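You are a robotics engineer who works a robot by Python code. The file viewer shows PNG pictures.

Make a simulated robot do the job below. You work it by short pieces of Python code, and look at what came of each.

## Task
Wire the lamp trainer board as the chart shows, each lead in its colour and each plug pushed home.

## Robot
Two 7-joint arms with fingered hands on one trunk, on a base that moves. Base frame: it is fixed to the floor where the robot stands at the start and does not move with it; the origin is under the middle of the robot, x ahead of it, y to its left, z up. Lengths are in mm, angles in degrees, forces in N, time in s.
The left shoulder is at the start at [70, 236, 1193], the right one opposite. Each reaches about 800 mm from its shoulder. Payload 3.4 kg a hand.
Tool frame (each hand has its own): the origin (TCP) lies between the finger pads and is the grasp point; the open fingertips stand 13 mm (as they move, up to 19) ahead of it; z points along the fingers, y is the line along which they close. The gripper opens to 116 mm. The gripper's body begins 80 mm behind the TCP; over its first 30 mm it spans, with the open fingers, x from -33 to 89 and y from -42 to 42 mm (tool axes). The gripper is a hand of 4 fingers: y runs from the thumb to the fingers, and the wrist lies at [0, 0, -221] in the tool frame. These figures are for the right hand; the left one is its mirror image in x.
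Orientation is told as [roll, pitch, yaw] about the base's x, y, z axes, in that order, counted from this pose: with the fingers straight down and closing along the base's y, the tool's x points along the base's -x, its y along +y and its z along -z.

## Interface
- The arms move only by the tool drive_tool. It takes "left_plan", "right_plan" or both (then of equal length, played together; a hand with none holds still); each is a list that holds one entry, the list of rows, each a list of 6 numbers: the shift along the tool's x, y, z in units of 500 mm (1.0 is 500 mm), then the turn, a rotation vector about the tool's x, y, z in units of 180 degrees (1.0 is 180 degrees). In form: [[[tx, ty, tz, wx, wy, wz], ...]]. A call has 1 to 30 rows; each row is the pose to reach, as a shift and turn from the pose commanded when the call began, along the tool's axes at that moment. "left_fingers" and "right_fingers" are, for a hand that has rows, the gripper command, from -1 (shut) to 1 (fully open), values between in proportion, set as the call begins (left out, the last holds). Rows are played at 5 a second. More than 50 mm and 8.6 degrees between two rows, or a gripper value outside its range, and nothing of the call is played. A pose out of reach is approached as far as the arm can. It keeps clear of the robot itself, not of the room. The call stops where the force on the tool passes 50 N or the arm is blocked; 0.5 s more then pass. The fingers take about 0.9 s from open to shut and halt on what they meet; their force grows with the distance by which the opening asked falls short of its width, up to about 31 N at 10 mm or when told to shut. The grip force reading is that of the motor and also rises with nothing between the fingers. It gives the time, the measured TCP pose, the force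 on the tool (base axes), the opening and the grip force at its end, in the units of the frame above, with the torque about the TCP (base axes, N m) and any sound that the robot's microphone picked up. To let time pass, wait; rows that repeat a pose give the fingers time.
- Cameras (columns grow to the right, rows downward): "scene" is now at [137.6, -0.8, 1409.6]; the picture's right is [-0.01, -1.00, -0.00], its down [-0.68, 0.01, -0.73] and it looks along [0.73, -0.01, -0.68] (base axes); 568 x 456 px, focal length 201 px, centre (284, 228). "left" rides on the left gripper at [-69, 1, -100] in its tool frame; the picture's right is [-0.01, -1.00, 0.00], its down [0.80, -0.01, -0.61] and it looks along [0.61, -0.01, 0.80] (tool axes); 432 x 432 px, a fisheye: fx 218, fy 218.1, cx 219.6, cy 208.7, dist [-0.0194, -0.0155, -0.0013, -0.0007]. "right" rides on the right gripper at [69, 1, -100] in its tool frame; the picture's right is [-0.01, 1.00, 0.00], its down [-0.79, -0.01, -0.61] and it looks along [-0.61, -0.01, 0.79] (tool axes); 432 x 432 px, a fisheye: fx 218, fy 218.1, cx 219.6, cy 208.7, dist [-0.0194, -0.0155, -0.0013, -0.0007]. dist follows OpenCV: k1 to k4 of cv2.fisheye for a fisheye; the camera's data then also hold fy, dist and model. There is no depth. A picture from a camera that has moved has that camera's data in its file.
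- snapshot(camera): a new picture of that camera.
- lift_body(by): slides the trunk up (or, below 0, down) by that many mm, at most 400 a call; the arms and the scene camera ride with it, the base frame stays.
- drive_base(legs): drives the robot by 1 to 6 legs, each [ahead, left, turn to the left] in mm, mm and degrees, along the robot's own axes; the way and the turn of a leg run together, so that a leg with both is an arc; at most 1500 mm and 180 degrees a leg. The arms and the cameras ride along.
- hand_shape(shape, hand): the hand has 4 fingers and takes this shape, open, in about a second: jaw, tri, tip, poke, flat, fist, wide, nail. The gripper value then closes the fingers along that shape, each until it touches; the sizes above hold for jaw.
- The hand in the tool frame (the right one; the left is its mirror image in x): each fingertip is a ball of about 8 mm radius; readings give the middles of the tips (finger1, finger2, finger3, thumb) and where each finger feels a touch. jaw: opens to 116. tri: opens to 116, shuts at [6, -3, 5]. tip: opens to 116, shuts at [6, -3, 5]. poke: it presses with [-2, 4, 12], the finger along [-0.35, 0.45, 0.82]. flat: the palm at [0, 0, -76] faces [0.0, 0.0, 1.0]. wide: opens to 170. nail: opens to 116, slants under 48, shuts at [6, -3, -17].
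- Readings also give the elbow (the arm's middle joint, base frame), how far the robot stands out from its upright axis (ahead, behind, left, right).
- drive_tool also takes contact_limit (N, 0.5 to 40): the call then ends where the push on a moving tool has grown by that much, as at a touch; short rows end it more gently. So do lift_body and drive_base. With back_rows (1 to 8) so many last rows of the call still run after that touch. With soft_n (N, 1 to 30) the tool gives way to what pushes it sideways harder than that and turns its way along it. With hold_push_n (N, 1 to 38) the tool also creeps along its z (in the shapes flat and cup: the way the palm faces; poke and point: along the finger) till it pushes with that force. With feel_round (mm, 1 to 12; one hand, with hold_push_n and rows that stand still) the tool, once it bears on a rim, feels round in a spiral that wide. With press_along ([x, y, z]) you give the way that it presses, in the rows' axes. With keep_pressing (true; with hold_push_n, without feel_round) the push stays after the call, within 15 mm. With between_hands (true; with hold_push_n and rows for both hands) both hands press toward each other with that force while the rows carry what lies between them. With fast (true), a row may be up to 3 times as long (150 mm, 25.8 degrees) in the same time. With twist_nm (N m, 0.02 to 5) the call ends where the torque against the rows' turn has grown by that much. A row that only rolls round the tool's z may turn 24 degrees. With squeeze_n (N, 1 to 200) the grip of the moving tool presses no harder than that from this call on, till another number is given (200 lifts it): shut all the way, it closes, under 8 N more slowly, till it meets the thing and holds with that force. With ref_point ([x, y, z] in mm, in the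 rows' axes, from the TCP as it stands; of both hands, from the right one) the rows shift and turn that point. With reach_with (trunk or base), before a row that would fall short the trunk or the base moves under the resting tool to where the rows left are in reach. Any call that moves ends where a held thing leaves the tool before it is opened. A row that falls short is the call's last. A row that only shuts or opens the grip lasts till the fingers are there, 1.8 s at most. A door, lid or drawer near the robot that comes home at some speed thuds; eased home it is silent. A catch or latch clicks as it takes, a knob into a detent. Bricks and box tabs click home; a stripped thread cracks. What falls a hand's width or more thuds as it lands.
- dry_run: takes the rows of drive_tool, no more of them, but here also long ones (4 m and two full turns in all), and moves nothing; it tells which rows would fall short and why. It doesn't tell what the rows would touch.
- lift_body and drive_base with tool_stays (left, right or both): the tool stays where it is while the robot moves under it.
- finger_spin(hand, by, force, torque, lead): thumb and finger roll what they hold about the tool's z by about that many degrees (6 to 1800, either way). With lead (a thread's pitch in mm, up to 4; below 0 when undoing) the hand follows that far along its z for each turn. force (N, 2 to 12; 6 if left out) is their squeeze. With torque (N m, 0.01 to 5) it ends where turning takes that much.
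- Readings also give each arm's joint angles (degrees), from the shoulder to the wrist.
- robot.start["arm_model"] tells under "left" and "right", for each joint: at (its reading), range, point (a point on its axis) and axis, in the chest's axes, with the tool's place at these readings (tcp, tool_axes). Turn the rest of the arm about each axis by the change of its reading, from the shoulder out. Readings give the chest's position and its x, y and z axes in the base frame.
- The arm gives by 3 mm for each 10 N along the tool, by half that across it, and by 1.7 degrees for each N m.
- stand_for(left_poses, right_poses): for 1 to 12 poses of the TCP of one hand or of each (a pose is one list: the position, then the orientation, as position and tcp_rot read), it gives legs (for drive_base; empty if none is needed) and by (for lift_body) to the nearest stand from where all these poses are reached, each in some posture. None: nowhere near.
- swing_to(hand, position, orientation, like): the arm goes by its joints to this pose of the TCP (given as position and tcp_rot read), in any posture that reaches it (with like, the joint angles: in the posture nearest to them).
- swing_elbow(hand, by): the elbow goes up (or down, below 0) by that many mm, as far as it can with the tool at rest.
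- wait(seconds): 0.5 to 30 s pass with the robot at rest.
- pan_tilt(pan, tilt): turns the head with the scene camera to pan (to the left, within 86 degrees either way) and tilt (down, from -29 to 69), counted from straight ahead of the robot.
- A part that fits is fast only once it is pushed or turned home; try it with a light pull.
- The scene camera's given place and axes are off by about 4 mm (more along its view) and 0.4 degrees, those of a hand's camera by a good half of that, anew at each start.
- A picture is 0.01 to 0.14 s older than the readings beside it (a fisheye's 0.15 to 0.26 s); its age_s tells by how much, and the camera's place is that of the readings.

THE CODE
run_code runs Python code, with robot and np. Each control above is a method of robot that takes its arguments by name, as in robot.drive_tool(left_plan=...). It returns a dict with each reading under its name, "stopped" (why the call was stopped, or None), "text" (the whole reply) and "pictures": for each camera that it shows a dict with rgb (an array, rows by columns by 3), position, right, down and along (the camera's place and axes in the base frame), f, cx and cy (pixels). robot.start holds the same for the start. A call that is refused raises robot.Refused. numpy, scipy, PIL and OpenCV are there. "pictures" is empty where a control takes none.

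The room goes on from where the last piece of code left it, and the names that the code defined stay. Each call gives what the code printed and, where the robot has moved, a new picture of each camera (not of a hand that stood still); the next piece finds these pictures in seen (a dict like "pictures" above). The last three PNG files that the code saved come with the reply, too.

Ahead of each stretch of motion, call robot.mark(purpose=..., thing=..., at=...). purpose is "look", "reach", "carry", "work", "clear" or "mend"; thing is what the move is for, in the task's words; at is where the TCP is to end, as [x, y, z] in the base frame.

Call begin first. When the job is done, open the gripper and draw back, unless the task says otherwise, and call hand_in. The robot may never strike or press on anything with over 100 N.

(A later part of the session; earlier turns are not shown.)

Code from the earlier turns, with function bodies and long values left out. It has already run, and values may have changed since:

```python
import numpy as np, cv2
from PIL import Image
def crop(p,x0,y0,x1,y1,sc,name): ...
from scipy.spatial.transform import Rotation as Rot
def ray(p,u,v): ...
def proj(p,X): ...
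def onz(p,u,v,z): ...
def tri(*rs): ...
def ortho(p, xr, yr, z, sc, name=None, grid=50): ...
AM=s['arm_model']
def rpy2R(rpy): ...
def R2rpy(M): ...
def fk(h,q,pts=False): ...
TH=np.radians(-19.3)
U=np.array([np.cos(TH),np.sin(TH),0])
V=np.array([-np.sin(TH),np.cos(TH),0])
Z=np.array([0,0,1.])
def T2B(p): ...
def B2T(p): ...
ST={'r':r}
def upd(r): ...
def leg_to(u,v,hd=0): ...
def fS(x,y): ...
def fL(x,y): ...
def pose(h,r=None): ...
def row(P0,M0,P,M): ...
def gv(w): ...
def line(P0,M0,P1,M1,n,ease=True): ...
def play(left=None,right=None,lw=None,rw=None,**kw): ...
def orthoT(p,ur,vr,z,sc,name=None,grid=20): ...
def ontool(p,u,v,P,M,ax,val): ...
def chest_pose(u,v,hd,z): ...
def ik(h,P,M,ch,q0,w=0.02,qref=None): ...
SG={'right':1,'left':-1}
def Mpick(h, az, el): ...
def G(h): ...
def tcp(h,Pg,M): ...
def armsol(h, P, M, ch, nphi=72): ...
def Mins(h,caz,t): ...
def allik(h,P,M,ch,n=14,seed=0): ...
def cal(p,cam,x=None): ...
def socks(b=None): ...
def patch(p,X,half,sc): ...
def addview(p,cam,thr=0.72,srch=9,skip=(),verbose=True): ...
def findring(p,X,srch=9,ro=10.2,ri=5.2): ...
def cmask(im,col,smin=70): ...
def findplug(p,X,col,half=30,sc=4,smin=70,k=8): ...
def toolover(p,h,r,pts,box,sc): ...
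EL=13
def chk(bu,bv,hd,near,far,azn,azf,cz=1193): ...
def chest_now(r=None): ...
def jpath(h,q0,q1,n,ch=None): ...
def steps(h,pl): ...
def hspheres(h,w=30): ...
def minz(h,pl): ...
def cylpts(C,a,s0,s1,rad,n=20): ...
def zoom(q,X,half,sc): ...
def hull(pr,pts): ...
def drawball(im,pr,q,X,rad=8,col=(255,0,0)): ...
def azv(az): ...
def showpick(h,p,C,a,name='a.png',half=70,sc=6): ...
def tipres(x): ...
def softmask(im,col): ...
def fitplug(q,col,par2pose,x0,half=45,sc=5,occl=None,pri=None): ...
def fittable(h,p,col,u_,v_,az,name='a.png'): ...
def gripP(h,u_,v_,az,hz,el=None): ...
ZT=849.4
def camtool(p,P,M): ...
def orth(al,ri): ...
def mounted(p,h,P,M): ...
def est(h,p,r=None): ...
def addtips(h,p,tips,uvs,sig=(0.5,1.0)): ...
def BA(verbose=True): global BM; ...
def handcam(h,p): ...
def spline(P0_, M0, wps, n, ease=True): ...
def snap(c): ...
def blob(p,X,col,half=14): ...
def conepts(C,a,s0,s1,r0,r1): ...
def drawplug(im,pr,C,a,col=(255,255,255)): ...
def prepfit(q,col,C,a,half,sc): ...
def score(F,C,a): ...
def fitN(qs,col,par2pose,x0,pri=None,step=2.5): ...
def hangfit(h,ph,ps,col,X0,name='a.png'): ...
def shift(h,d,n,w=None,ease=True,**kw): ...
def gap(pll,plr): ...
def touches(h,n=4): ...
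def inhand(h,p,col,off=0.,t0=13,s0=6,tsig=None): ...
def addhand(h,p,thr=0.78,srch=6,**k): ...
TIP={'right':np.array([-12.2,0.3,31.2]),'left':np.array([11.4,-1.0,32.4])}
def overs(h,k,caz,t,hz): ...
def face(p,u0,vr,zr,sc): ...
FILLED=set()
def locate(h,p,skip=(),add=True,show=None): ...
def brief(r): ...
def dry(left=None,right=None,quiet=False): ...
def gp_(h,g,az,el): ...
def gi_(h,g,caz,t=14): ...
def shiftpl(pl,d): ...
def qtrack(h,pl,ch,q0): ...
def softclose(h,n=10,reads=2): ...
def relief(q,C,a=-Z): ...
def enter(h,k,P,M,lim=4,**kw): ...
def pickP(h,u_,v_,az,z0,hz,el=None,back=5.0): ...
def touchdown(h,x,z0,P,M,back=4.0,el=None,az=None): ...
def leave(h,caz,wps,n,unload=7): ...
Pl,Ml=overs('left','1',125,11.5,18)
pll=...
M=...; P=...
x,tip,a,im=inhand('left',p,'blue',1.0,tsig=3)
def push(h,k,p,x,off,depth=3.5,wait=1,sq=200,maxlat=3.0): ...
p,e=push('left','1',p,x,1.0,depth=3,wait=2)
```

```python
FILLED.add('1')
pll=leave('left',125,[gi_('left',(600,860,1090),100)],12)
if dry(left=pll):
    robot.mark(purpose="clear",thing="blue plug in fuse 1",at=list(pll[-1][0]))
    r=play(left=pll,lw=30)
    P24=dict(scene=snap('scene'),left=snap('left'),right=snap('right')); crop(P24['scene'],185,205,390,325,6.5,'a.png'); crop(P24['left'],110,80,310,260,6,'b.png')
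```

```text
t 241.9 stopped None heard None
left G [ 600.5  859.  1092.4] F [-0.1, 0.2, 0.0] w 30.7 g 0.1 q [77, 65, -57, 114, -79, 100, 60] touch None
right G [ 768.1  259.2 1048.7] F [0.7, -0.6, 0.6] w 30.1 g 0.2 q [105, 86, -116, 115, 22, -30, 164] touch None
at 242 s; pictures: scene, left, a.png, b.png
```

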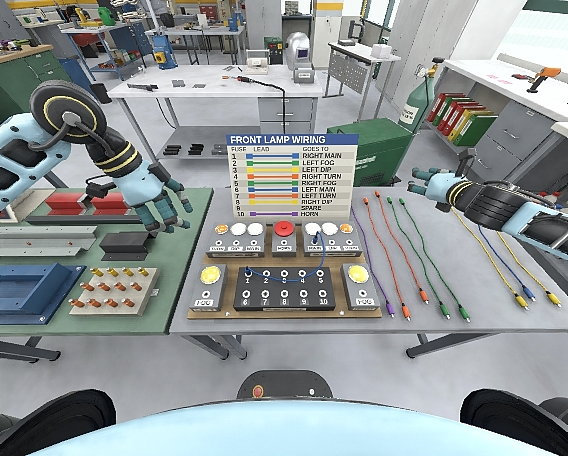

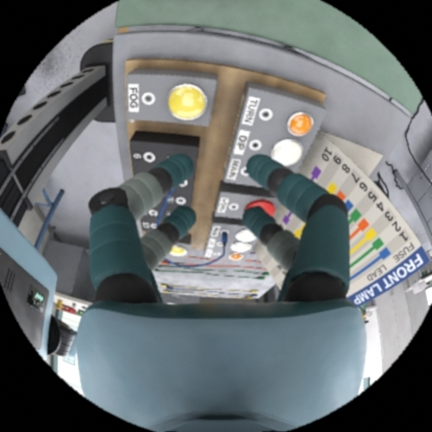

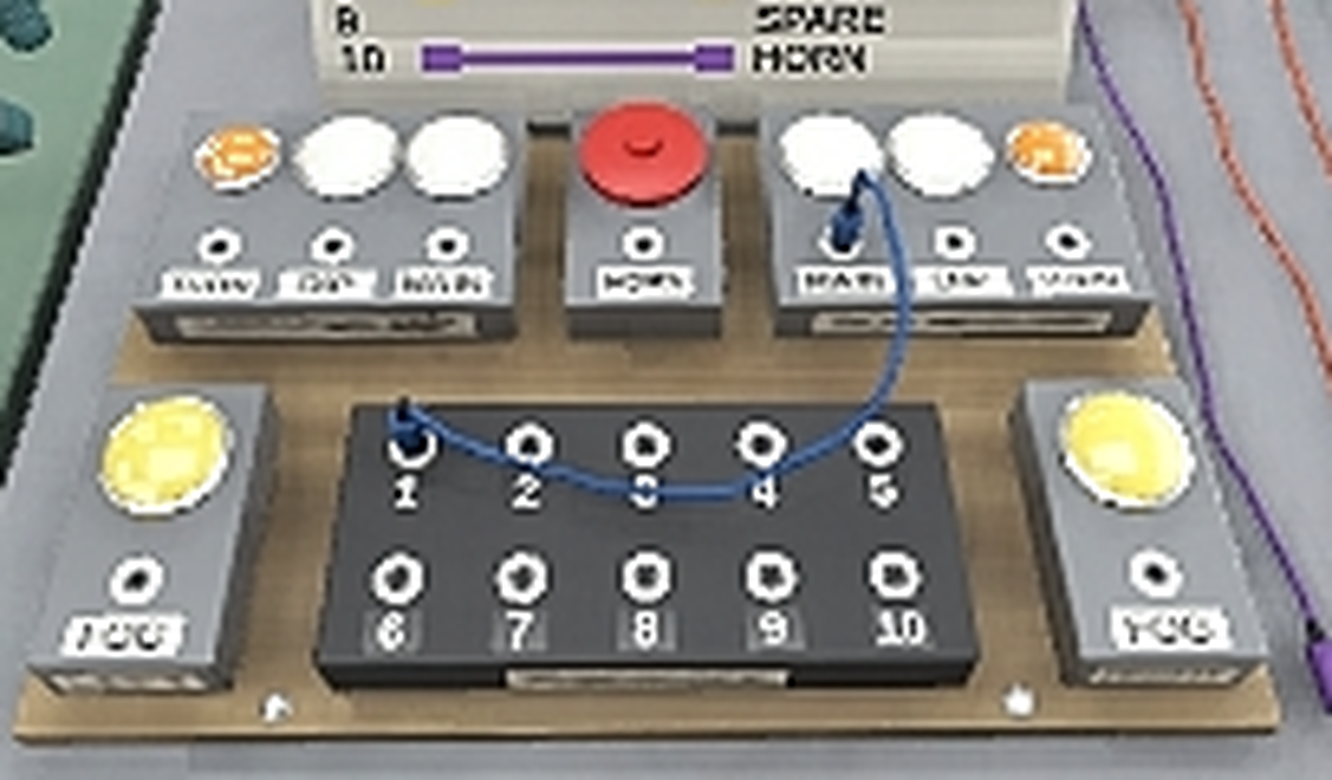

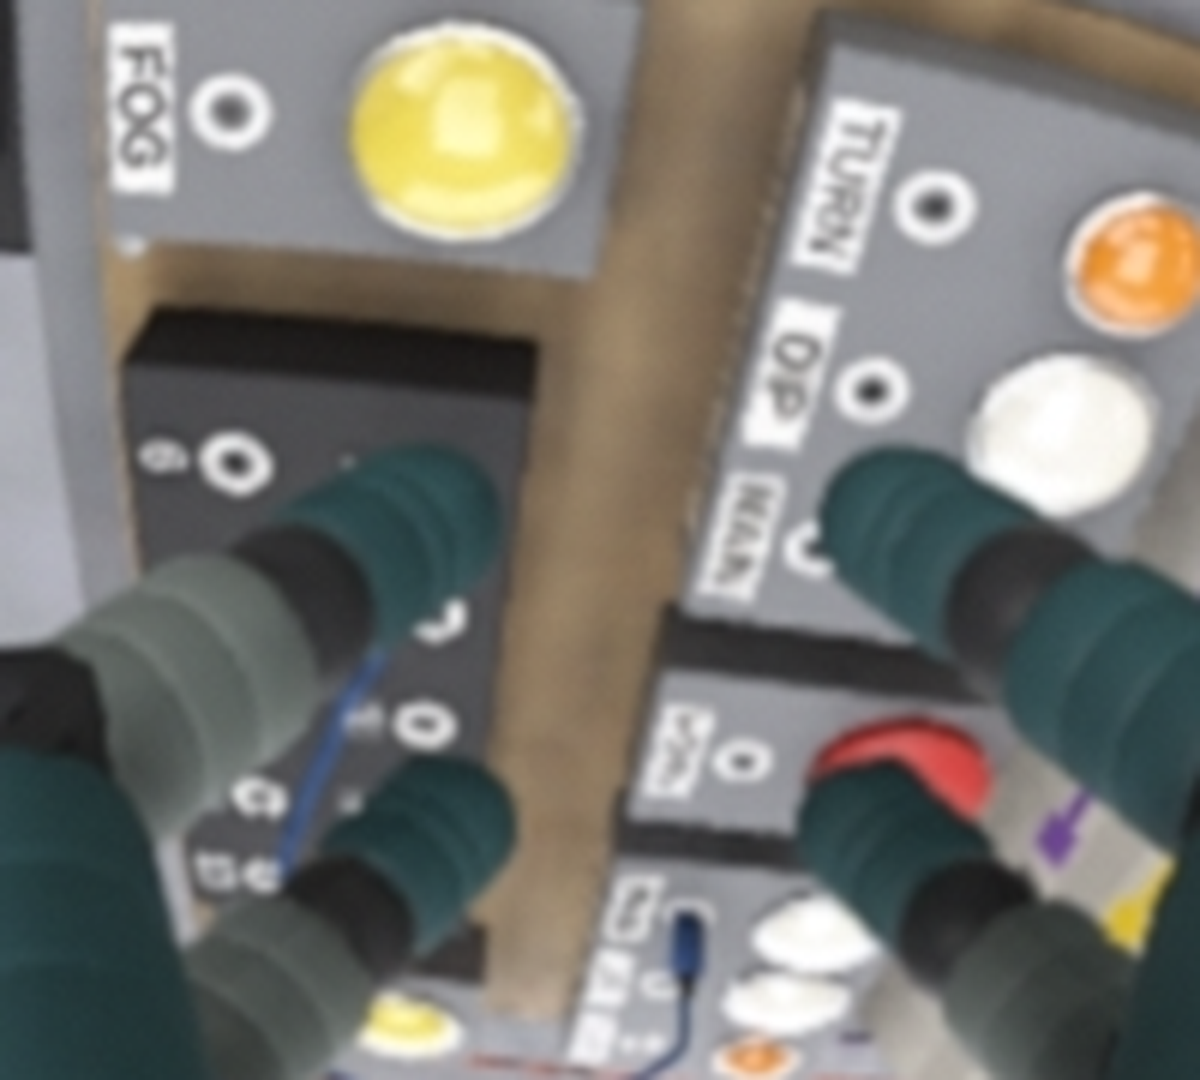

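```python
import inspect
S=snap('scene'); Image.fromarray(S['rgb']).resize((1420,1140),Image.LANCZOS).save('a.png')
print(ST['r']['text'])
```

```text
clock: 241.9
left_position: [853.8, 631.6, 1092.9]
left_tcp_rot: [0.2, 13.4, 80.8]
left_wrist_force: [-0.1, 0.2, 0.0]
left_ft_torque: [0.01, -0.02, 0.0]
left_gripper_width: 30.7
left_grasp_force: 0.1
left_shape: tip
left_fingertips: [[-19.3, 22.3, 4.0], [20.2, 23.0, 4.4], [18.9, -23.3, 4.1], [-18.8, -23.4, 3.8]]
left_joint angles: [77.4, 65.4, -57.2, 114.4, -78.7, 100.0, 60.4]
left_elbow: [725.4, 932.5, 1195.2]
right_position: [812.8, -10.2, 1068.2]
right_tcp_rot: [-1.1, 68.2, 159.3]
right_wrist_force: [0.7, -0.6, 0.6]
right_ft_torque: [-0.03, 0.03, 0.03]
right_gripper_width: 30.1
right_grasp_force: 0.2
right_shape: tip
right_fingertips: [[19.4, 22.7, 4.4], [-19.4, 23.6, 4.5], [-18.5, -23.2, 5.1], [18.9, -23.3, 4.9]]
right_joint angles: [105.1, 85.6, -116.2, 114.7, 21.6, -30.3, 163.5]
right_elbow: [316.0, 35.6, 1208.1]
left joints allow a turn about the tool's z of: [230.0, -110.0]
trunk travel left (down, up): [-717.0, 223.0]
robot x, y, heading: [376.4, 555.2, -19.5]
stands out: [625.0, 263.0, 547.0, 571.0]
chest position: [376.4, 553.5, 1210.2]
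chest axes: [[0.9437, -0.3308, -0.0021], [0.3308, 0.9437, 0.0004], [0.0018, -0.001, 1.0]]
head pan, tilt: [0.0, 50.0]
at 242 s; pictures: a.png
```

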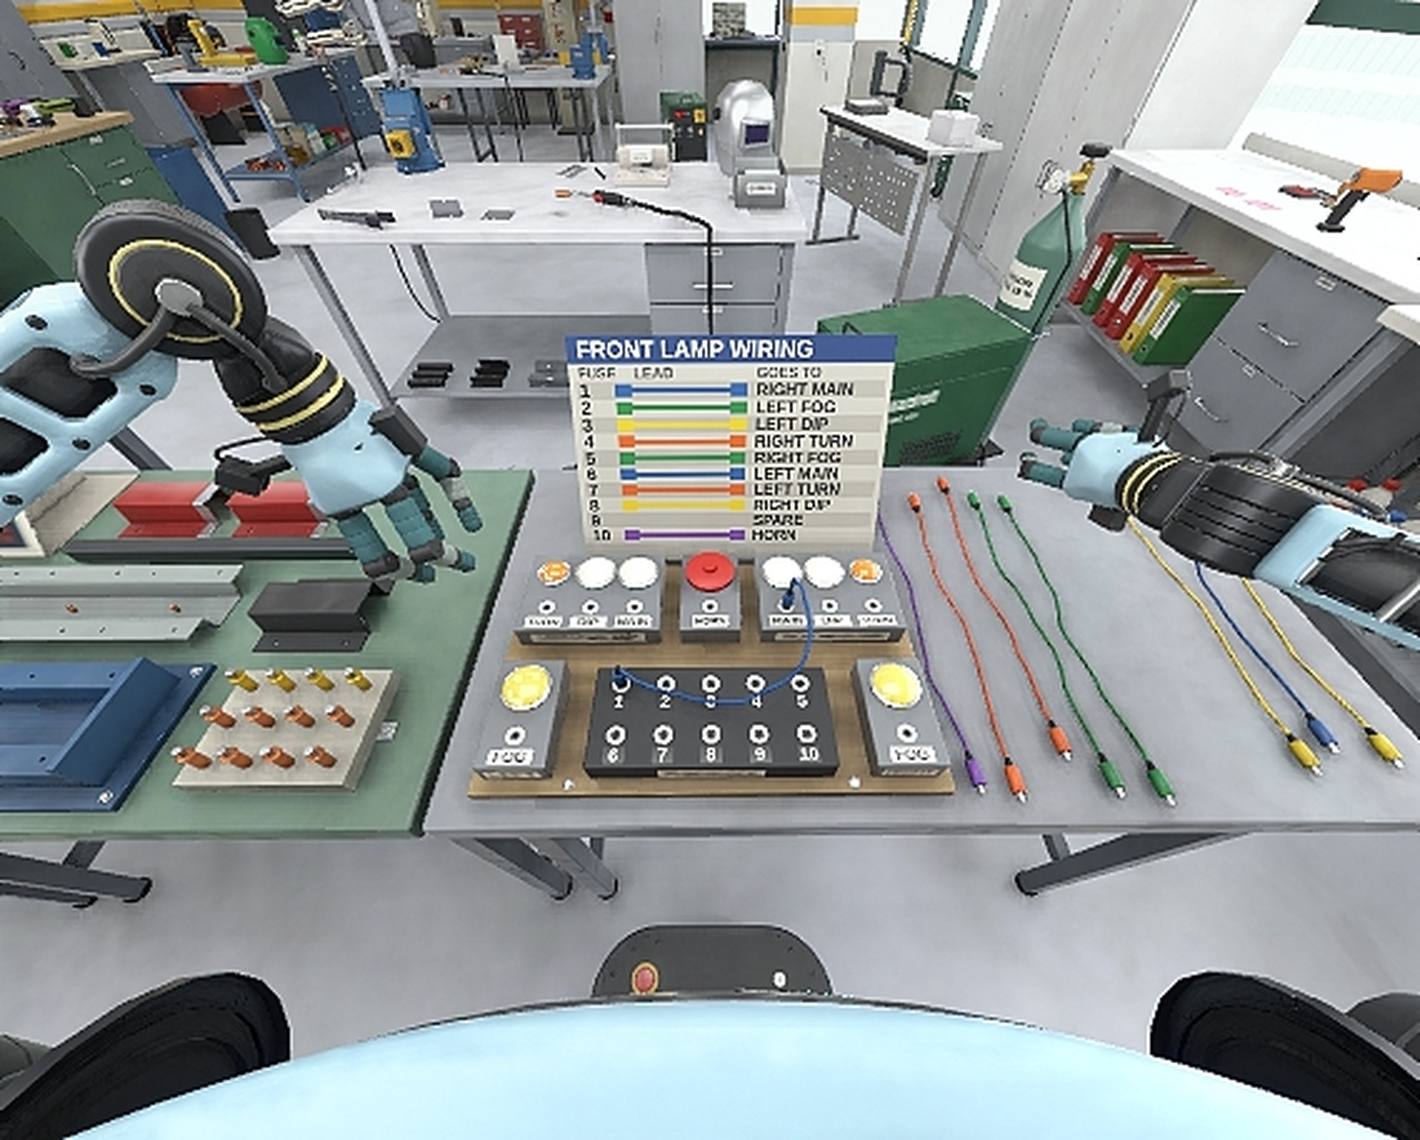

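```python
print(np.array(AM['right']['range']).tolist())
qr0=ST['r']['right_joint angles']; ql0=ST['r']['left_joint angles']
def cyc(u_,v_,bu,bv,hd,cz=1205,uh=780,az=0):
    ch=chest_pose(bu,bv,hd,cz)
    pr=[pickP('right',u_,v_,az,ZT,40,13),pickP('right',u_,v_,az,ZT,0,13),gp_('right',[(u_+uh)/2,v_,1080],az,6),gp_('right',[uh,v_,1295],az,0)]
    pl=[gi_('left',[uh-90,v_+170,990],90),gi_('left',[uh-57,v_,892],90)]
    print((bu,bv,hd),'R',[round(armsol('right',*p,ch)[0]) for p in pr],qtrack('right',pr,ch,qr0)[1::2])
    print('      L',[round(armsol('left',*p,ch)[0]) for p in pl],qtrack('left',pl,ch,ql0))
for b in[(170,300,0),(200,300,0),(200,330,-10),(220,330,-10),(230,350,-15)]: cyc(902,172,*b)
print(EL)
q=cal(S,'scene'); orthoT(q,(430,1000),(-160,460),ZT+5,2,'a.png',50)
```

```text
[[-66.0, 170.0], [-23.0, 147.0], [-147.0, 147.0], [2.0, 144.0], [-164.0, 164.0], [-115.0, 115.0], [-172.0, 172.0]]
(170, 300, 0) R [516, 535, 405, 352] [([36, 10, -45, 58, -45, -30, 172], np.float64(3.6)), ([55, 16, -30, 117, -6, -79, 125], np.float64(0.6))]
      L [469, 575] [([75, 27, -69, 84, -97, 91, 54], np.float64(1.2)), ([73, -14, -74, 33, -105, 76, 44], np.float64(3.7))]
(200, 300, 0) R [490, 511, 376, 325] [([32, 15, -48, 69, -42, -35, 172], np.float64(2.6)), ([55, 19, -32, 124, -5, -85, 127], np.float64(0.7))]
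      L [440, 550] [([74, 31, -69, 93, -96, 90, 59], np.float64(1.0)), ([70, -6, -76, 50, -107, 78, 53], np.float64(1.9))]
(200, 330, -10) R [522, 541, 411, 357] [([39, 4, -50, 55, -45, -26, 172], np.float64(3.7)), ([57, 12, -35, 116, -2, -76, 125], np.float64(0.6))]
      L [407, 526] [([72, 43, -68, 103, -96, 89, 67], np.float64(0.6)), ([69, 6, -75, 62, -108, 78, 63], np.float64(1.5))]
(220, 330, -10) R [504, 525, 392, 339] [([36, 9, -54, 63, -42, -30, 172], np.float64(2.8)), ([57, 14, -36, 120, -1, -80, 127], np.float64(0.7))]
      L [388, 510] [([71, 44, -68, 108, -95, 89, 70], np.float64(0.6)), ([68, 8, -76, 69, -108, 78, 67], np.float64(1.3))]
(230, 350, -15) R [511, 531, 399, 345] [([38, 6, -56, 60, -42, -27, 172], np.float64(2.9)), ([58, 13, -38, 119, 2, -76, 128], np.float64(0.7))]
      L [365, 494] [([70, 50, -67, 114, -95, 88, 76], np.float64(0.5)), ([67, 14, -76, 75, -109, 78, 73], np.float64(1.2))]
13
at 242 s; pictures: a.png
```

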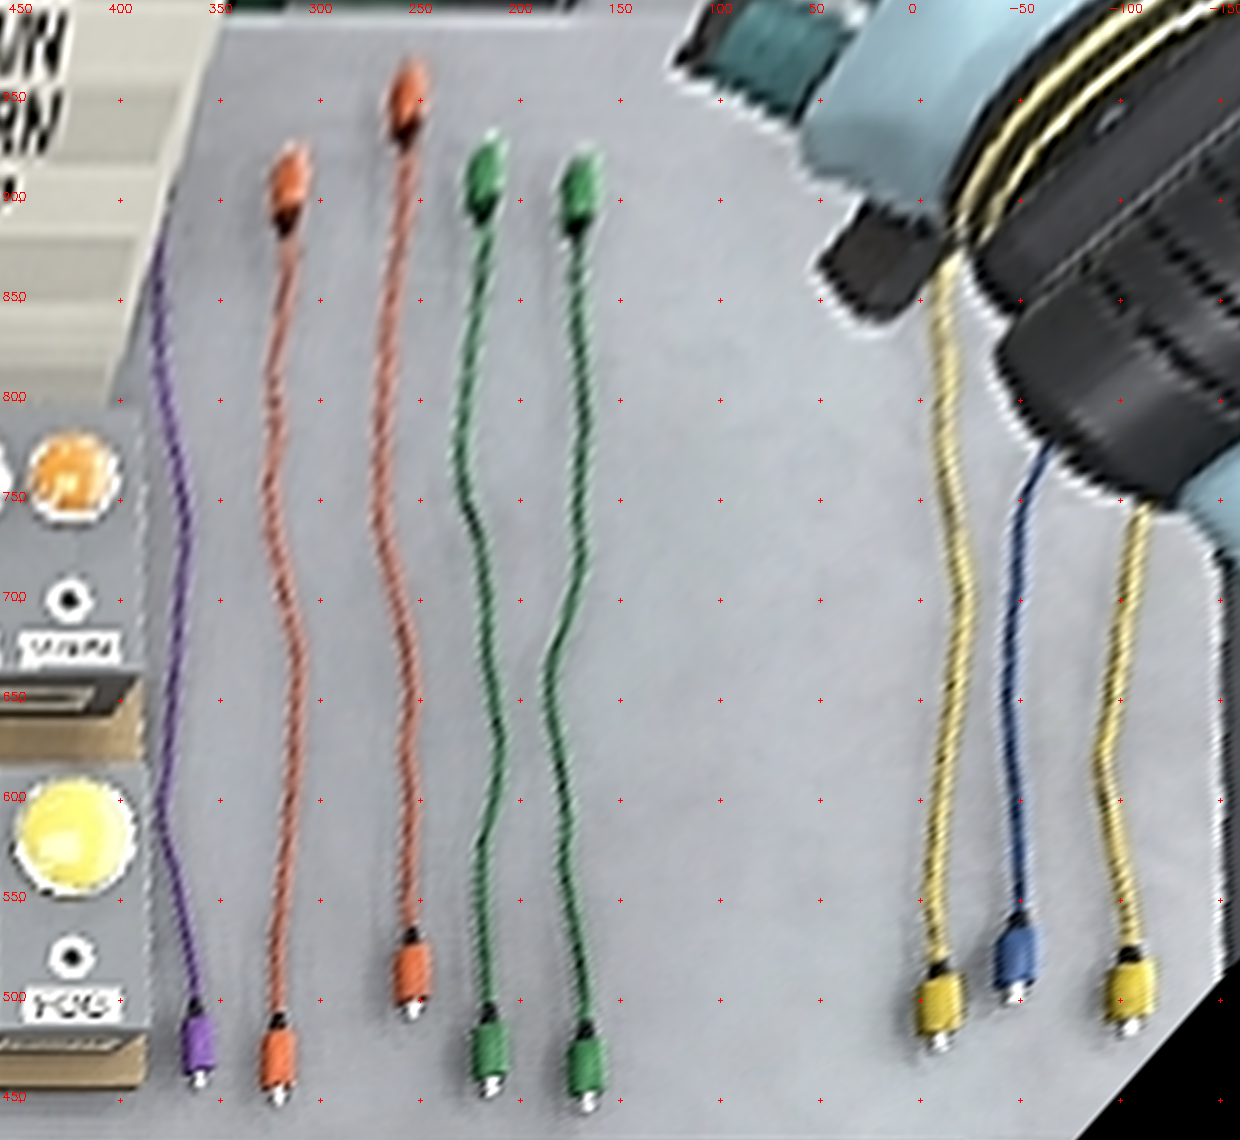

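```python
def basemap(u,v,hd):
    x,y,h=ST['r']['robot x, y, heading']; Rn=Rot.from_euler('z',np.radians(h)).as_matrix(); Rf=Rot.from_euler('z',TH+np.radians(hd)).as_matrix()
    A=Rn@Rf.T; b=np.array([x,y,0])-A@T2B([u,v,0])
    return (lambda P,M:(A@P+b,A@M)),(lambda P,M:(A.T@(P-b),A.T@M))
def dryat(stand,left=None,right=None,show=False):
    f,_=basemap(*stand); a={}
    for h,pl in(('left',left),('right',right)):
        if pl is None: continue
        P0_,M0=pose(h); a[h+'_plan']=[[row(P0_,M0,*f(P,M)) for P,M in pl]]
    t=robot.dry_run(**a)['text']; ok='fall short' not in t
    if show or not ok: print('\n'.join(l for l in t.split('\n') if 'fingertips' not in l))
    return ok
u_,v_,uh=902,172,780
pr=[pickP('right',u_,v_,0,ZT,40,13),pickP('right',u_,v_,0,ZT,0,13),gp_('right',[(u_+uh)/2,v_,1080],0,6),gp_('right',[uh,v_,1295],0,0),gp_('right',[uh,v_,1295],0,0)]
pl=[gi_('left',[uh-90,v_+190,1010],90)]*3+[gi_('left',[uh-57,v_+35,892],90),gi_('left',[uh-57,v_,892],90)]
for b in[(190,310,0),(220,325,-10)]: print(b,dryat(b,pl,pr,True))
```

```text
every row is in reach
(190, 310, 0) True
every row is in reach
(220, 325, -10) True
at 242 s; pictures: scene
```

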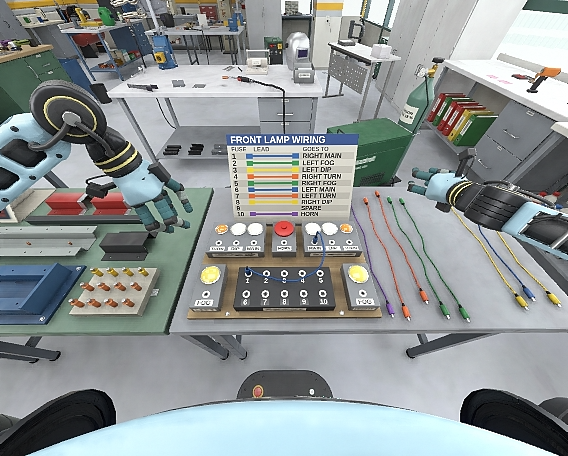

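```python
def basenow():
    x,y,h=ST['r']['robot x, y, heading']; return np.r_[B2T([x,y,0])[:2],h-np.degrees(TH)]
Pp,Mp=pickP('right',902,172,0,ZT,40,13)
robot.mark(purpose="reach",thing="green lead",at=list(Pp))
r=upd(robot.drive_base(legs=[leg_to(210,315,-5)])); brief(r); print(basenow())
S=snap('scene'); q=cal(S,'scene')
x,im=fitN([q],'green',lambda x:(T2B([x[0],x[1],ZT+6.6]),azv(x[2])),[902,172,0]); print(x)
n=10
plr=spline(*pose('right'),[pickP('right',890,165,0,ZT,85,14),(Pp,Mp)],n)
pll=line(*pose('left'),*gi_('left',[690,365,1010],90),n)
print(steps('right',plr),steps('left',pll),minz('right',plr),gap(pll,plr))
if dry(pll,plr):
    r=play(left=pll,right=plr,rw=26,lw=30)
    p=snap('right'); q,P,M=handcam('right',p)
    x,im=fitN([q],'green',lambda x:(T2B([x[0],x[1],ZT+6.6]),azv(x[2])),[902,172,0]); print(x,B2T(P+M@G('right'))); Image.fromarray(im).save('a.png')
```

```text
t 244.6 stopped None heard None
left G [ 655.4  495.5 1092.8] F [0.2, 0.4, 0.7] w 30.7 g 0.0 q [77, 65, -57, 114, -79, 100, 60] touch None
right G [ 776.  -116.7 1049.6] F [0.9, 0.2, -0.8] w 30.1 g 0.0 q [105, 86, -116, 115, 22, -30, 164] touch None
[211.4 314.9  -4.6]
[899.7 171.3  -0.9]
(np.float64(48.201519859962296), np.float64(1.209415034910506)) (np.float64(19.696253364904862), np.float64(0.6920334241859797)) [191, 186, 179, 167, 152, 134, 114, 94, 71, 39] ([492, 436, 378, 323, 272, 227, 191, 165, 148, 140], [576, 523, 469, 419, 377, 343, 319, 305, 301, 305])
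t 248.0 stopped None heard None
left G [ 690.1  366.7 1008.1] F [0.7, 0.1, 0.1] w 30.7 g 0.1 q [73, 41, -67, 104, -94, 91, 64] touch None
right G [897.4 173.4 896.5] F [0.1, -0.5, -0.3] w 25.9 g 0.1 q [35, 17, -52, 76, -34, -38, 166] touch None
[899.9 172.7  -0.4] [898.  172.4 896.8]
at 248 s; pictures: scene, right, left, a.png
```

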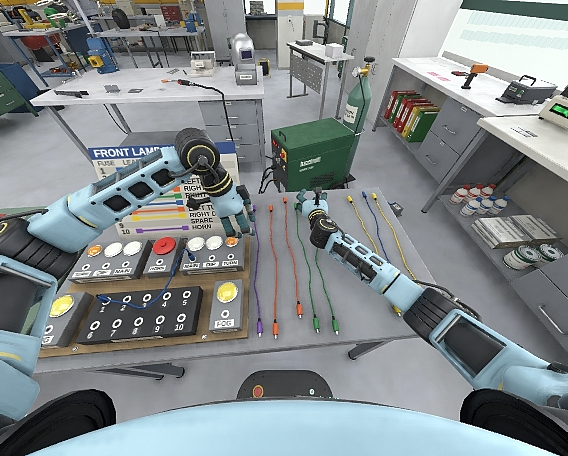

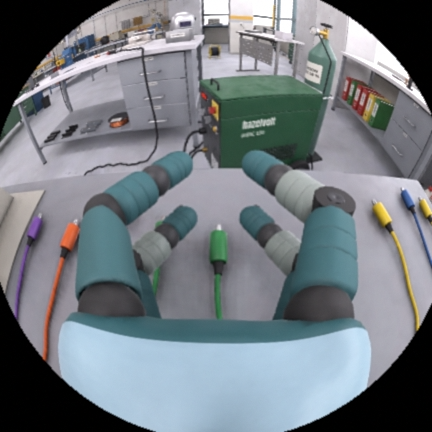

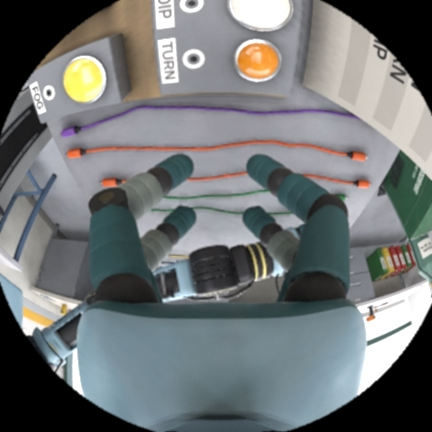

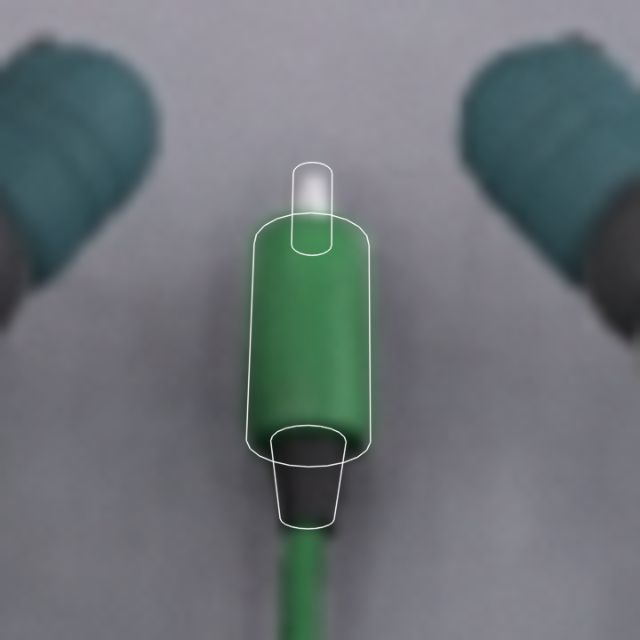

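```python
r=touchdown('right',x,ZT,P,M,back=5.2,el=13)
def pickcheck(col,x0,name='a.png'):
    p=snap('right'); q,P,M=handcam('right',p); g=P+M@G('right')
    x,im=fitN([q],col,lambda x:(T2B([x[0],x[1],g[2]-0.9]),azv(x[2])),x0); Image.fromarray(im).save(name)
    d=T2B([x[0],x[1],g[2]])-g; a=azv(x[2]); print('plug',x,'grip',B2T(g),'ahead',round(d@a,1),'left',round(d@np.cross(Z,a),1)); return x
x=pickcheck('green',x)
```

```text
t 249.4 stopped None heard None
left G [ 689.   366.7 1008. ] F [0.0, -0.3, 0.3] w 30.7 g 0.1 q [73, 41, -67, 104, -94, 91, 64] touch None
right G [895.2 173.  863.3] F [0.8, 0.1, 0.5] w 25.9 g 0.0 q [29, 11, -44, 70, -45, -31, 167] touch None
t 251.1 stopped stopped in row 6 (right hand): the force on the tool changed by as much as was asked; the commanded pose now lies on the row's line, as far along as the tool got heard None
left G [ 689.   366.6 1007.8] F [-0.1, -0.3, 0.4] w 30.7 g 0.1 q [73, 41, -67, 104, -94, 91, 64] touch None
right G [893.5 173.8 857.1] F [-0.1, 0.2, 0.3] w 26.0 g 0.1 q [26, 6, -36, 68, -49, -27, 162] touch [None, [-25.0, 21.0, 6.4], [-24.8, -21.6, 6.3], None]
plug [900.8 171.8   0. ] grip [893.8 173.  856.6] ahead 7.1 left -1.2
at 251 s; pictures: scene, right, a.png
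```

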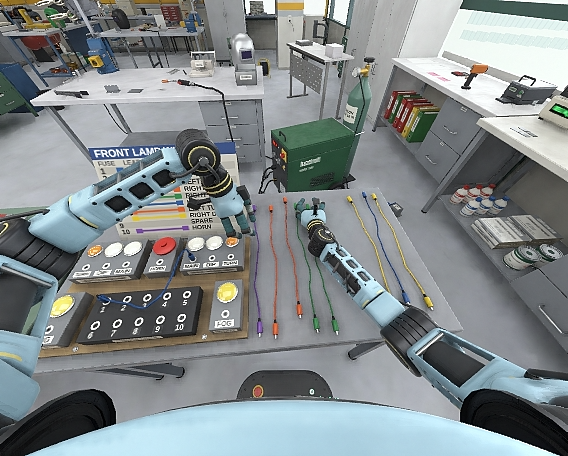

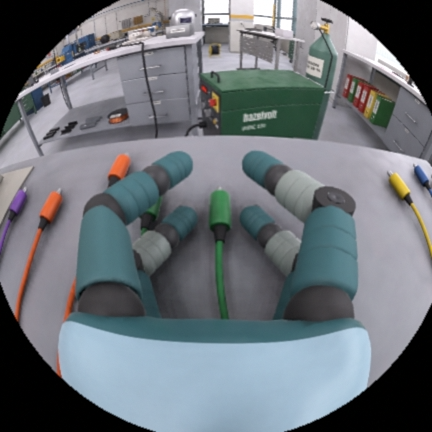

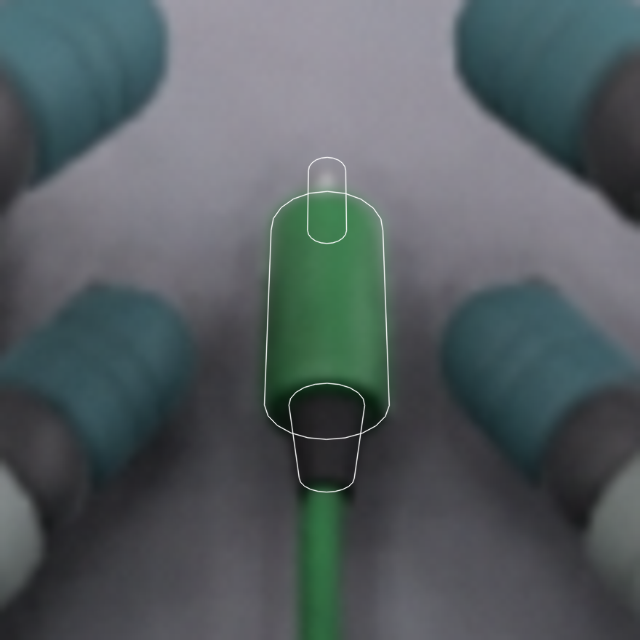

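```python
r=shift('right',U*2.0-V*0.8,1,ease=False)
x=pickcheck('green',x)
```

```text
t 251.6 stopped None heard None
left G [ 688.5  366.9 1008.2] F [-0.4, 0.1, 0.2] w 30.7 g 0.0 q [73, 41, -67, 104, -94, 91, 64] touch None
right G [895.6 172.8 856.2] F [-0.7, -0.1, 3.0] w 26.0 g 0.0 q [26, 6, -36, 68, -49, -26, 163] touch [None, [-24.9, 21.1, 5.9], [-24.3, -21.0, 6.0], None]
plug [902.2 172.2   0.3] grip [895.4 173.  856.1] ahead 6.8 left -0.8
at 252 s; pictures: scene, a.png
```

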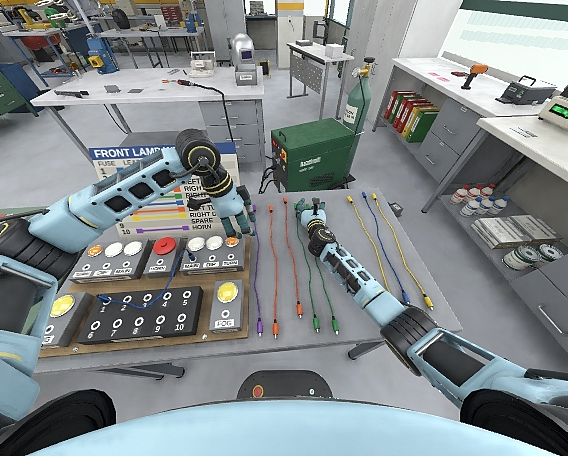

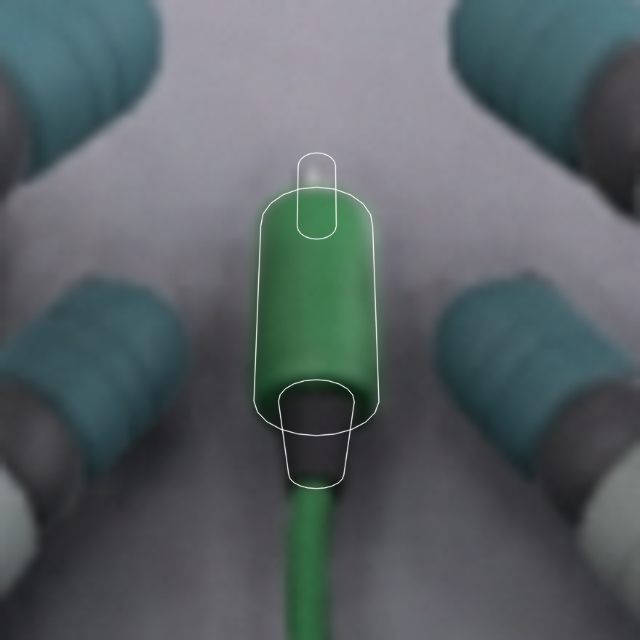

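```python
x=pickcheck('green',x)
p=snap('right'); xx,tip,a,im=inhand('right',p,'green',0.0,13,6,3); print(xx,tip,p.get('age_s')); Image.fromarray(im).save('b.png')
```

```text
plug [902.2 172.3   0.4] grip [895.4 173.  856.1] ahead 6.8 left -0.8
[ 0.8  6.9 11.9 -0.2] [-12.9   0.7  32.8] 0.196
at 252 s; pictures: a.png, b.png
```

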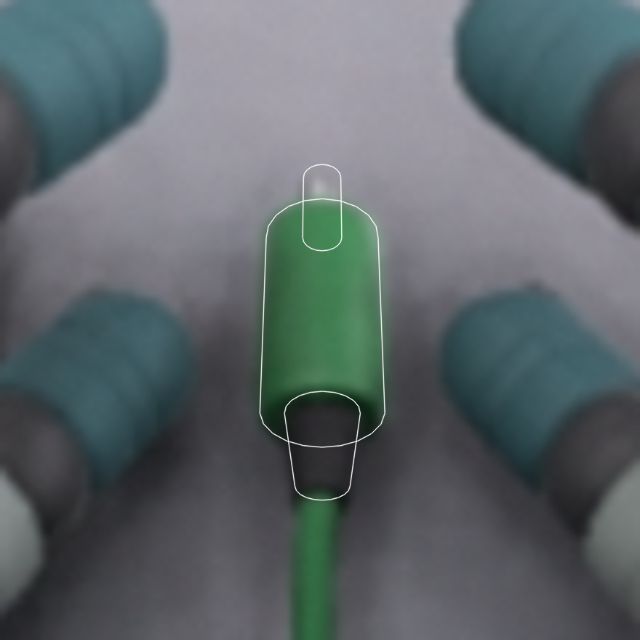

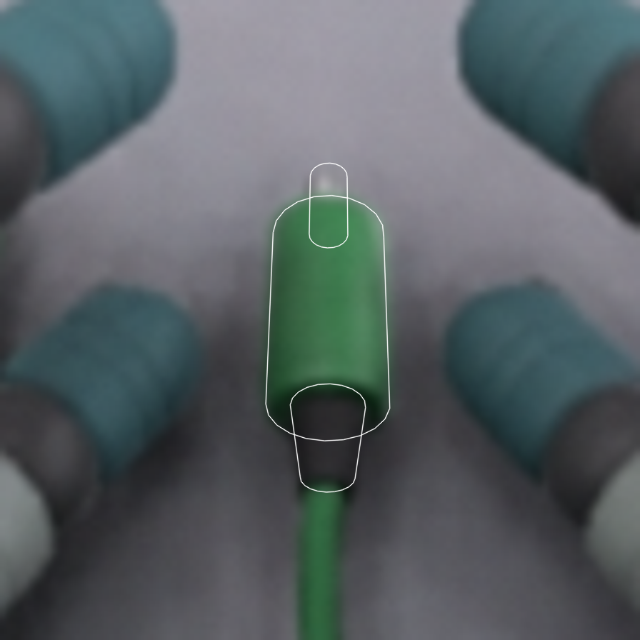

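```python
r=shift('right',U*0.8+Z*0.9,2,ease=False)
p=snap('right'); xx,tip,a,im=inhand('right',p,'green',-0.7,13,6,3); print(xx,tip); Image.fromarray(im).save('b.png')
if xx[1]<6.4:
    off=softclose('right',12,1)
    p=snap('right'); xx,tip,a,im=inhand('right',p,'green',off or 0,13,6,3); print(xx,tip); Image.fromarray(im).save('b.png')
```

```text
t 252.6 stopped None heard None
left G [ 688.8  367.  1008. ] F [-0.7, 0.1, -0.3] w 30.7 g 0.1 q [73, 41, -67, 104, -94, 91, 64] touch None
right G [896.6 172.1 857.2] F [-0.5, 0.4, 1.7] w 25.4 g 0.0 q [24, 3, -31, 67, -50, -24, 158] touch [None, [-25.9, 20.4, 6.4], [-24.8, -20.8, 7.0], None]
[-0.2  5.4 13.   0.1] [-13.4  -0.1  31.3]
grip 12.1 w 2.9 touch [None, [-19.2, 7.2, 4.6], [-19.4, -6.4, 5.5], None] n 4 offset toward camera -0.3
[ 0.4  4.5 12.6  0.8] [-13.4   0.8  30.4]
at 255 s; pictures: scene, right, b.png
```

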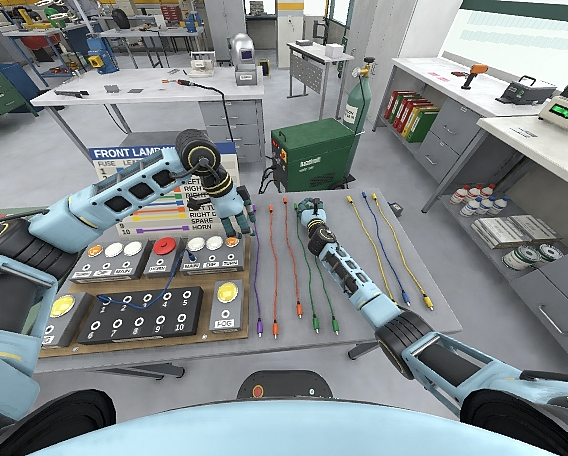

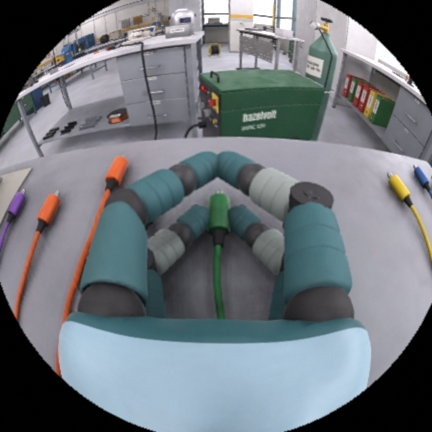

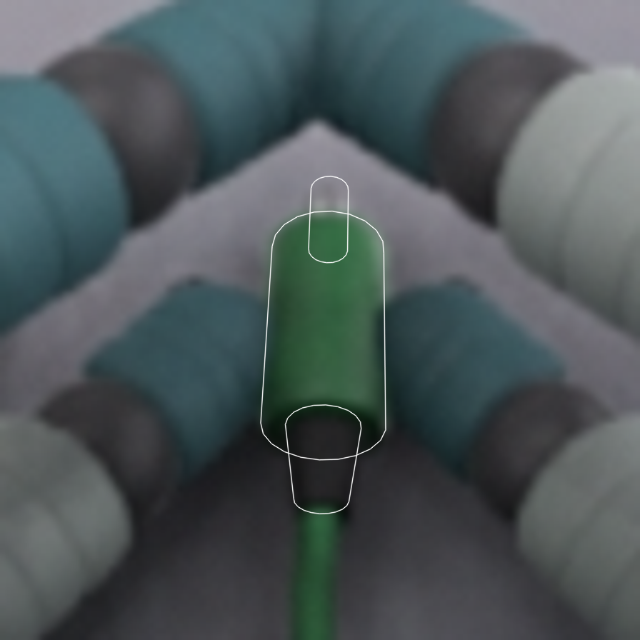

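```python
def liftplan(u0,v0,uh,vh,az=0,n=24):
    from scipy.interpolate import PchipInterpolator as PI
    P,M=pose('right'); g0=B2T(P+M@G('right'))
    tt=[0,0.08,0.3,0.5,0.64,0.76,0.9,1]
    zz=[g0[2],g0[2]+22,1030,1165,1225,1255,1281,1295]
    uu=[g0[0],g0[0],g0[0]-0.05*(g0[0]-uh),g0[0]-0.24*(g0[0]-uh),g0[0]-0.54*(g0[0]-uh),g0[0]-0.8*(g0[0]-uh),uh+3,uh]
    vv=[g0[1]+(vh-g0[1])*a for a in(0,0,0.35,0.8,0.97,1,1,1)]
    f=PI(tt,np.c_[uu,vv,zz]); M1=Mpick('right',az,0); rv=Rot.from_matrix(M.T@M1).as_rotvec(); out=[]
    for t in np.arange(1,n+1)/n:
        a=np.clip((t-0.06)/0.55,0,1); m=M@Rot.from_rotvec(rv*a).as_matrix(); out.append((tcp('right',T2B(f(t)),m),m))
    return out
def holdthen(h,k,wps,n):
    P,M=pose(h); return [(P,M)]*k+spline(P,M,wps,n-k)
uh,vh=765,172
plr=liftplan(896,172,uh,vh,0,26)
pll=holdthen('left',10,[gi_('left',[uh-57,vh+110,930],90),gi_('left',[uh-57,vh+42,897],90)],26)
print(steps('right',plr),steps('left',pll),gap(pll,plr),minz('left',pll))
robot.mark(purpose="carry",thing="green lead",at=list(plr[-1][0]))
if dry(pll,plr):
    r=play(left=pll,right=plr)
    X0=T2B([uh-57,vh,887])
    ph=snap('left'); ps=snap('scene')
    try: X,P,M=hangfit('left',ph,ps,'green',X0)
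    except Exception as e: print(e)
```

```text
(np.float64(30.173484998286938), np.float64(0.9091176893926859)) (np.float64(13.242314374844938), np.float64(0.03275140776476904)) ([150, 146, 143, 139, 137, 138, 143, 148, 152, 157, 157, 155, 154, 149, 144, 140, 133, 128, 126, 126, 126, 127, 129, 132, 136, 139], [319, 313, 306, 298, 290, 284, 281, 281, 283, 287, 290, 296, 303, 311, 318, 325, 333, 340, 348, 356, 364, 373, 381, 389, 397, 404]) [141, 141, 141, 141, 141, 141, 141, 141, 141, 141, 134, 125, 117, 108, 100, 91, 83, 75, 67, 60, 54, 48, 43, 38, 34, 30]
t 261.2 stopped None heard None
left G [708.2 212.7 895.7] F [0.5, 0.3, -0.5] w 30.7 g 0.1 q [68, 11, -78, 75, -107, 79, 65] touch None
right G [ 763.6  172.6 1295.1] F [-0.1, 0.4, 0.2] w 2.9 g 12.1 q [48, 7, -28, 128, -9, -85, 116] touch [None, [-18.9, 6.7, 5.0], [-17.4, -6.4, 5.3], None]
Value after * must be an iterable, not NoneType
at 263 s; pictures: scene, right, left
```

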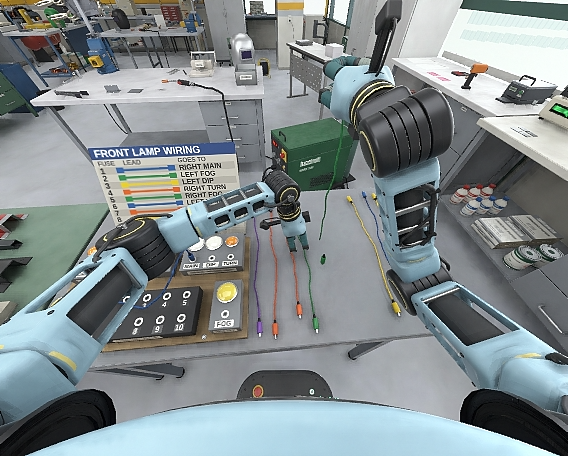

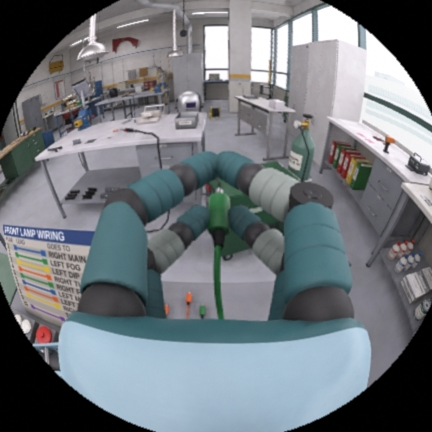

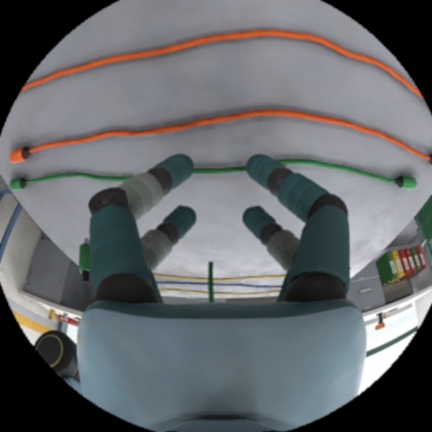

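```python
def watch(col,X0,n=6,name='a.png'):
    ims=[]
    for i in range(n):
        r=robot.snapshot(camera='left'); ph=r['pictures']['left']; ims.append(ph['rgb'][150:330,60:380]); print(r.get('clock'),end=' ')
    while len(ims)%3: ims.append(ims[-1]*0)
    Image.fromarray(np.vstack([np.hstack(ims[i:i+3]) for i in range(0,len(ims),3)])).resize((1440,270*len(ims)//3)).save(name); return ph
ph=watch('green',X0,9)
```

```text
None None None None None None None None None
at 270 s; pictures: a.png
```

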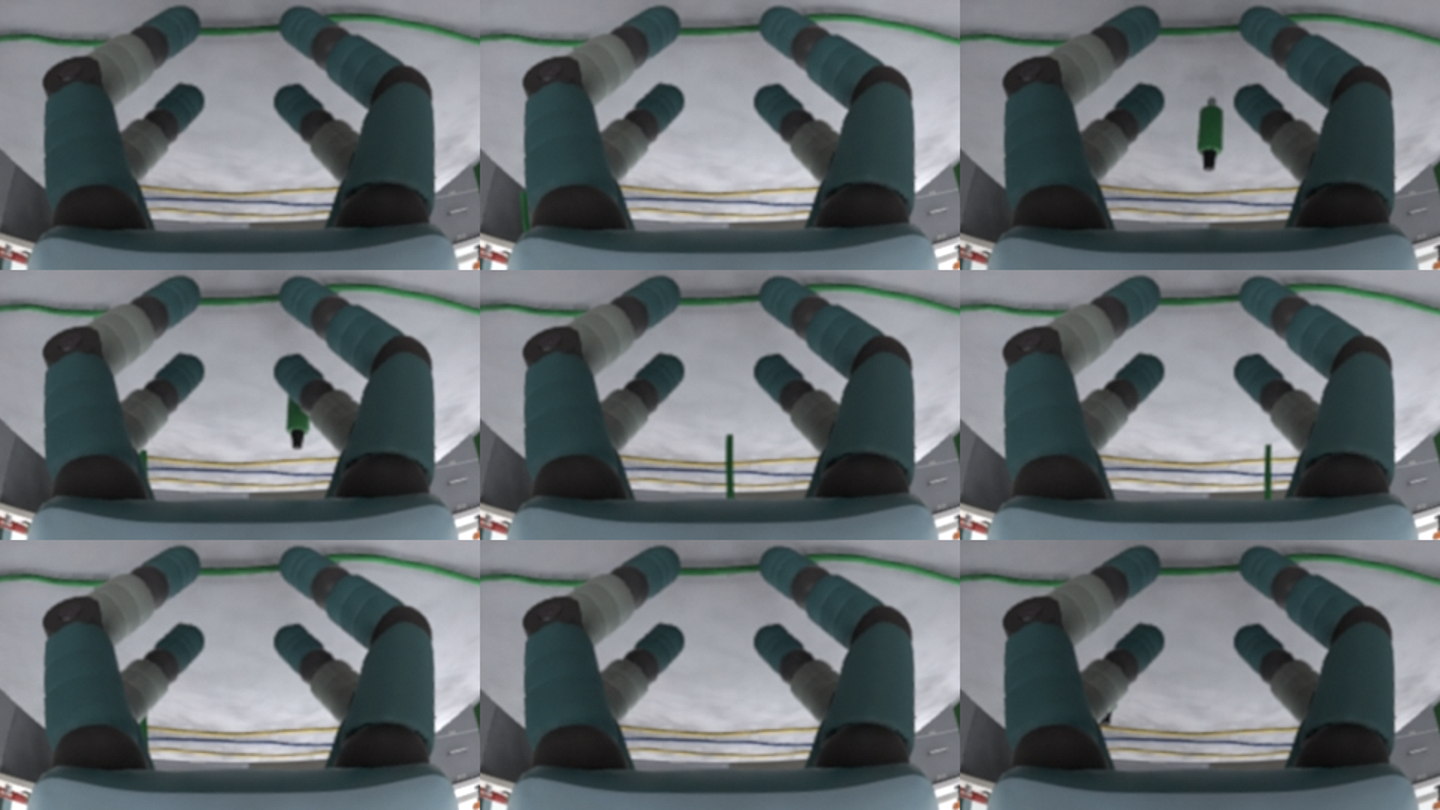

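```python
upd(robot.wait(seconds=12)); ph=watch('green',X0,6)
```

```text
None None None None None None
at 289 s; pictures: scene, a.png
```

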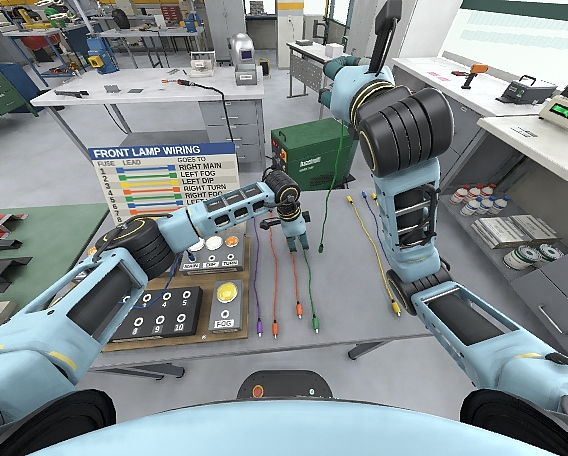

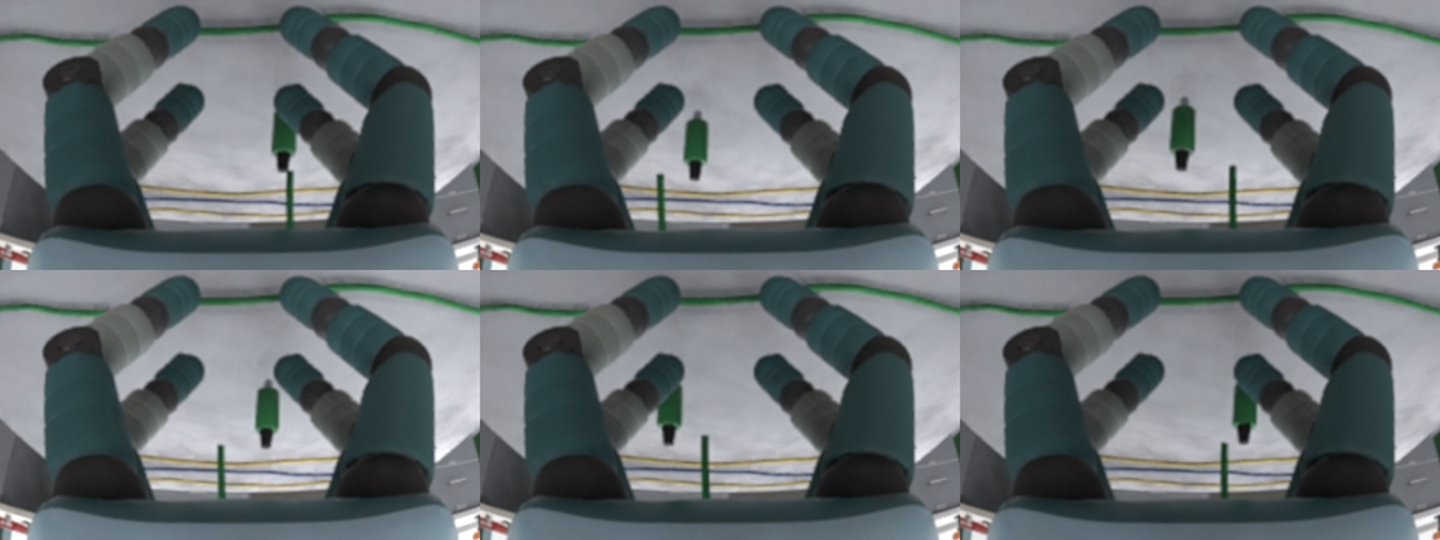

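```python
upd(robot.wait(seconds=25))
def track(col,X0,n=6):
    out=[]
    for i in range(n):
        ph=snap('left'); q,P,M=handcam('left',ph); b=blob(q,X0,col,34)
        out.append(None if b is None else np.round(b,1).tolist())
    print(out); return ph
ph=track('green',X0,8)
```

```text
[[218.3, 240.6], [218.3, 240.7], [218.3, 240.6], [218.3, 240.6], [218.3, 240.6], [218.3, 240.6], [218.3, 240.6], [218.3, 240.5]]
at 317 s; pictures: scene, right
```

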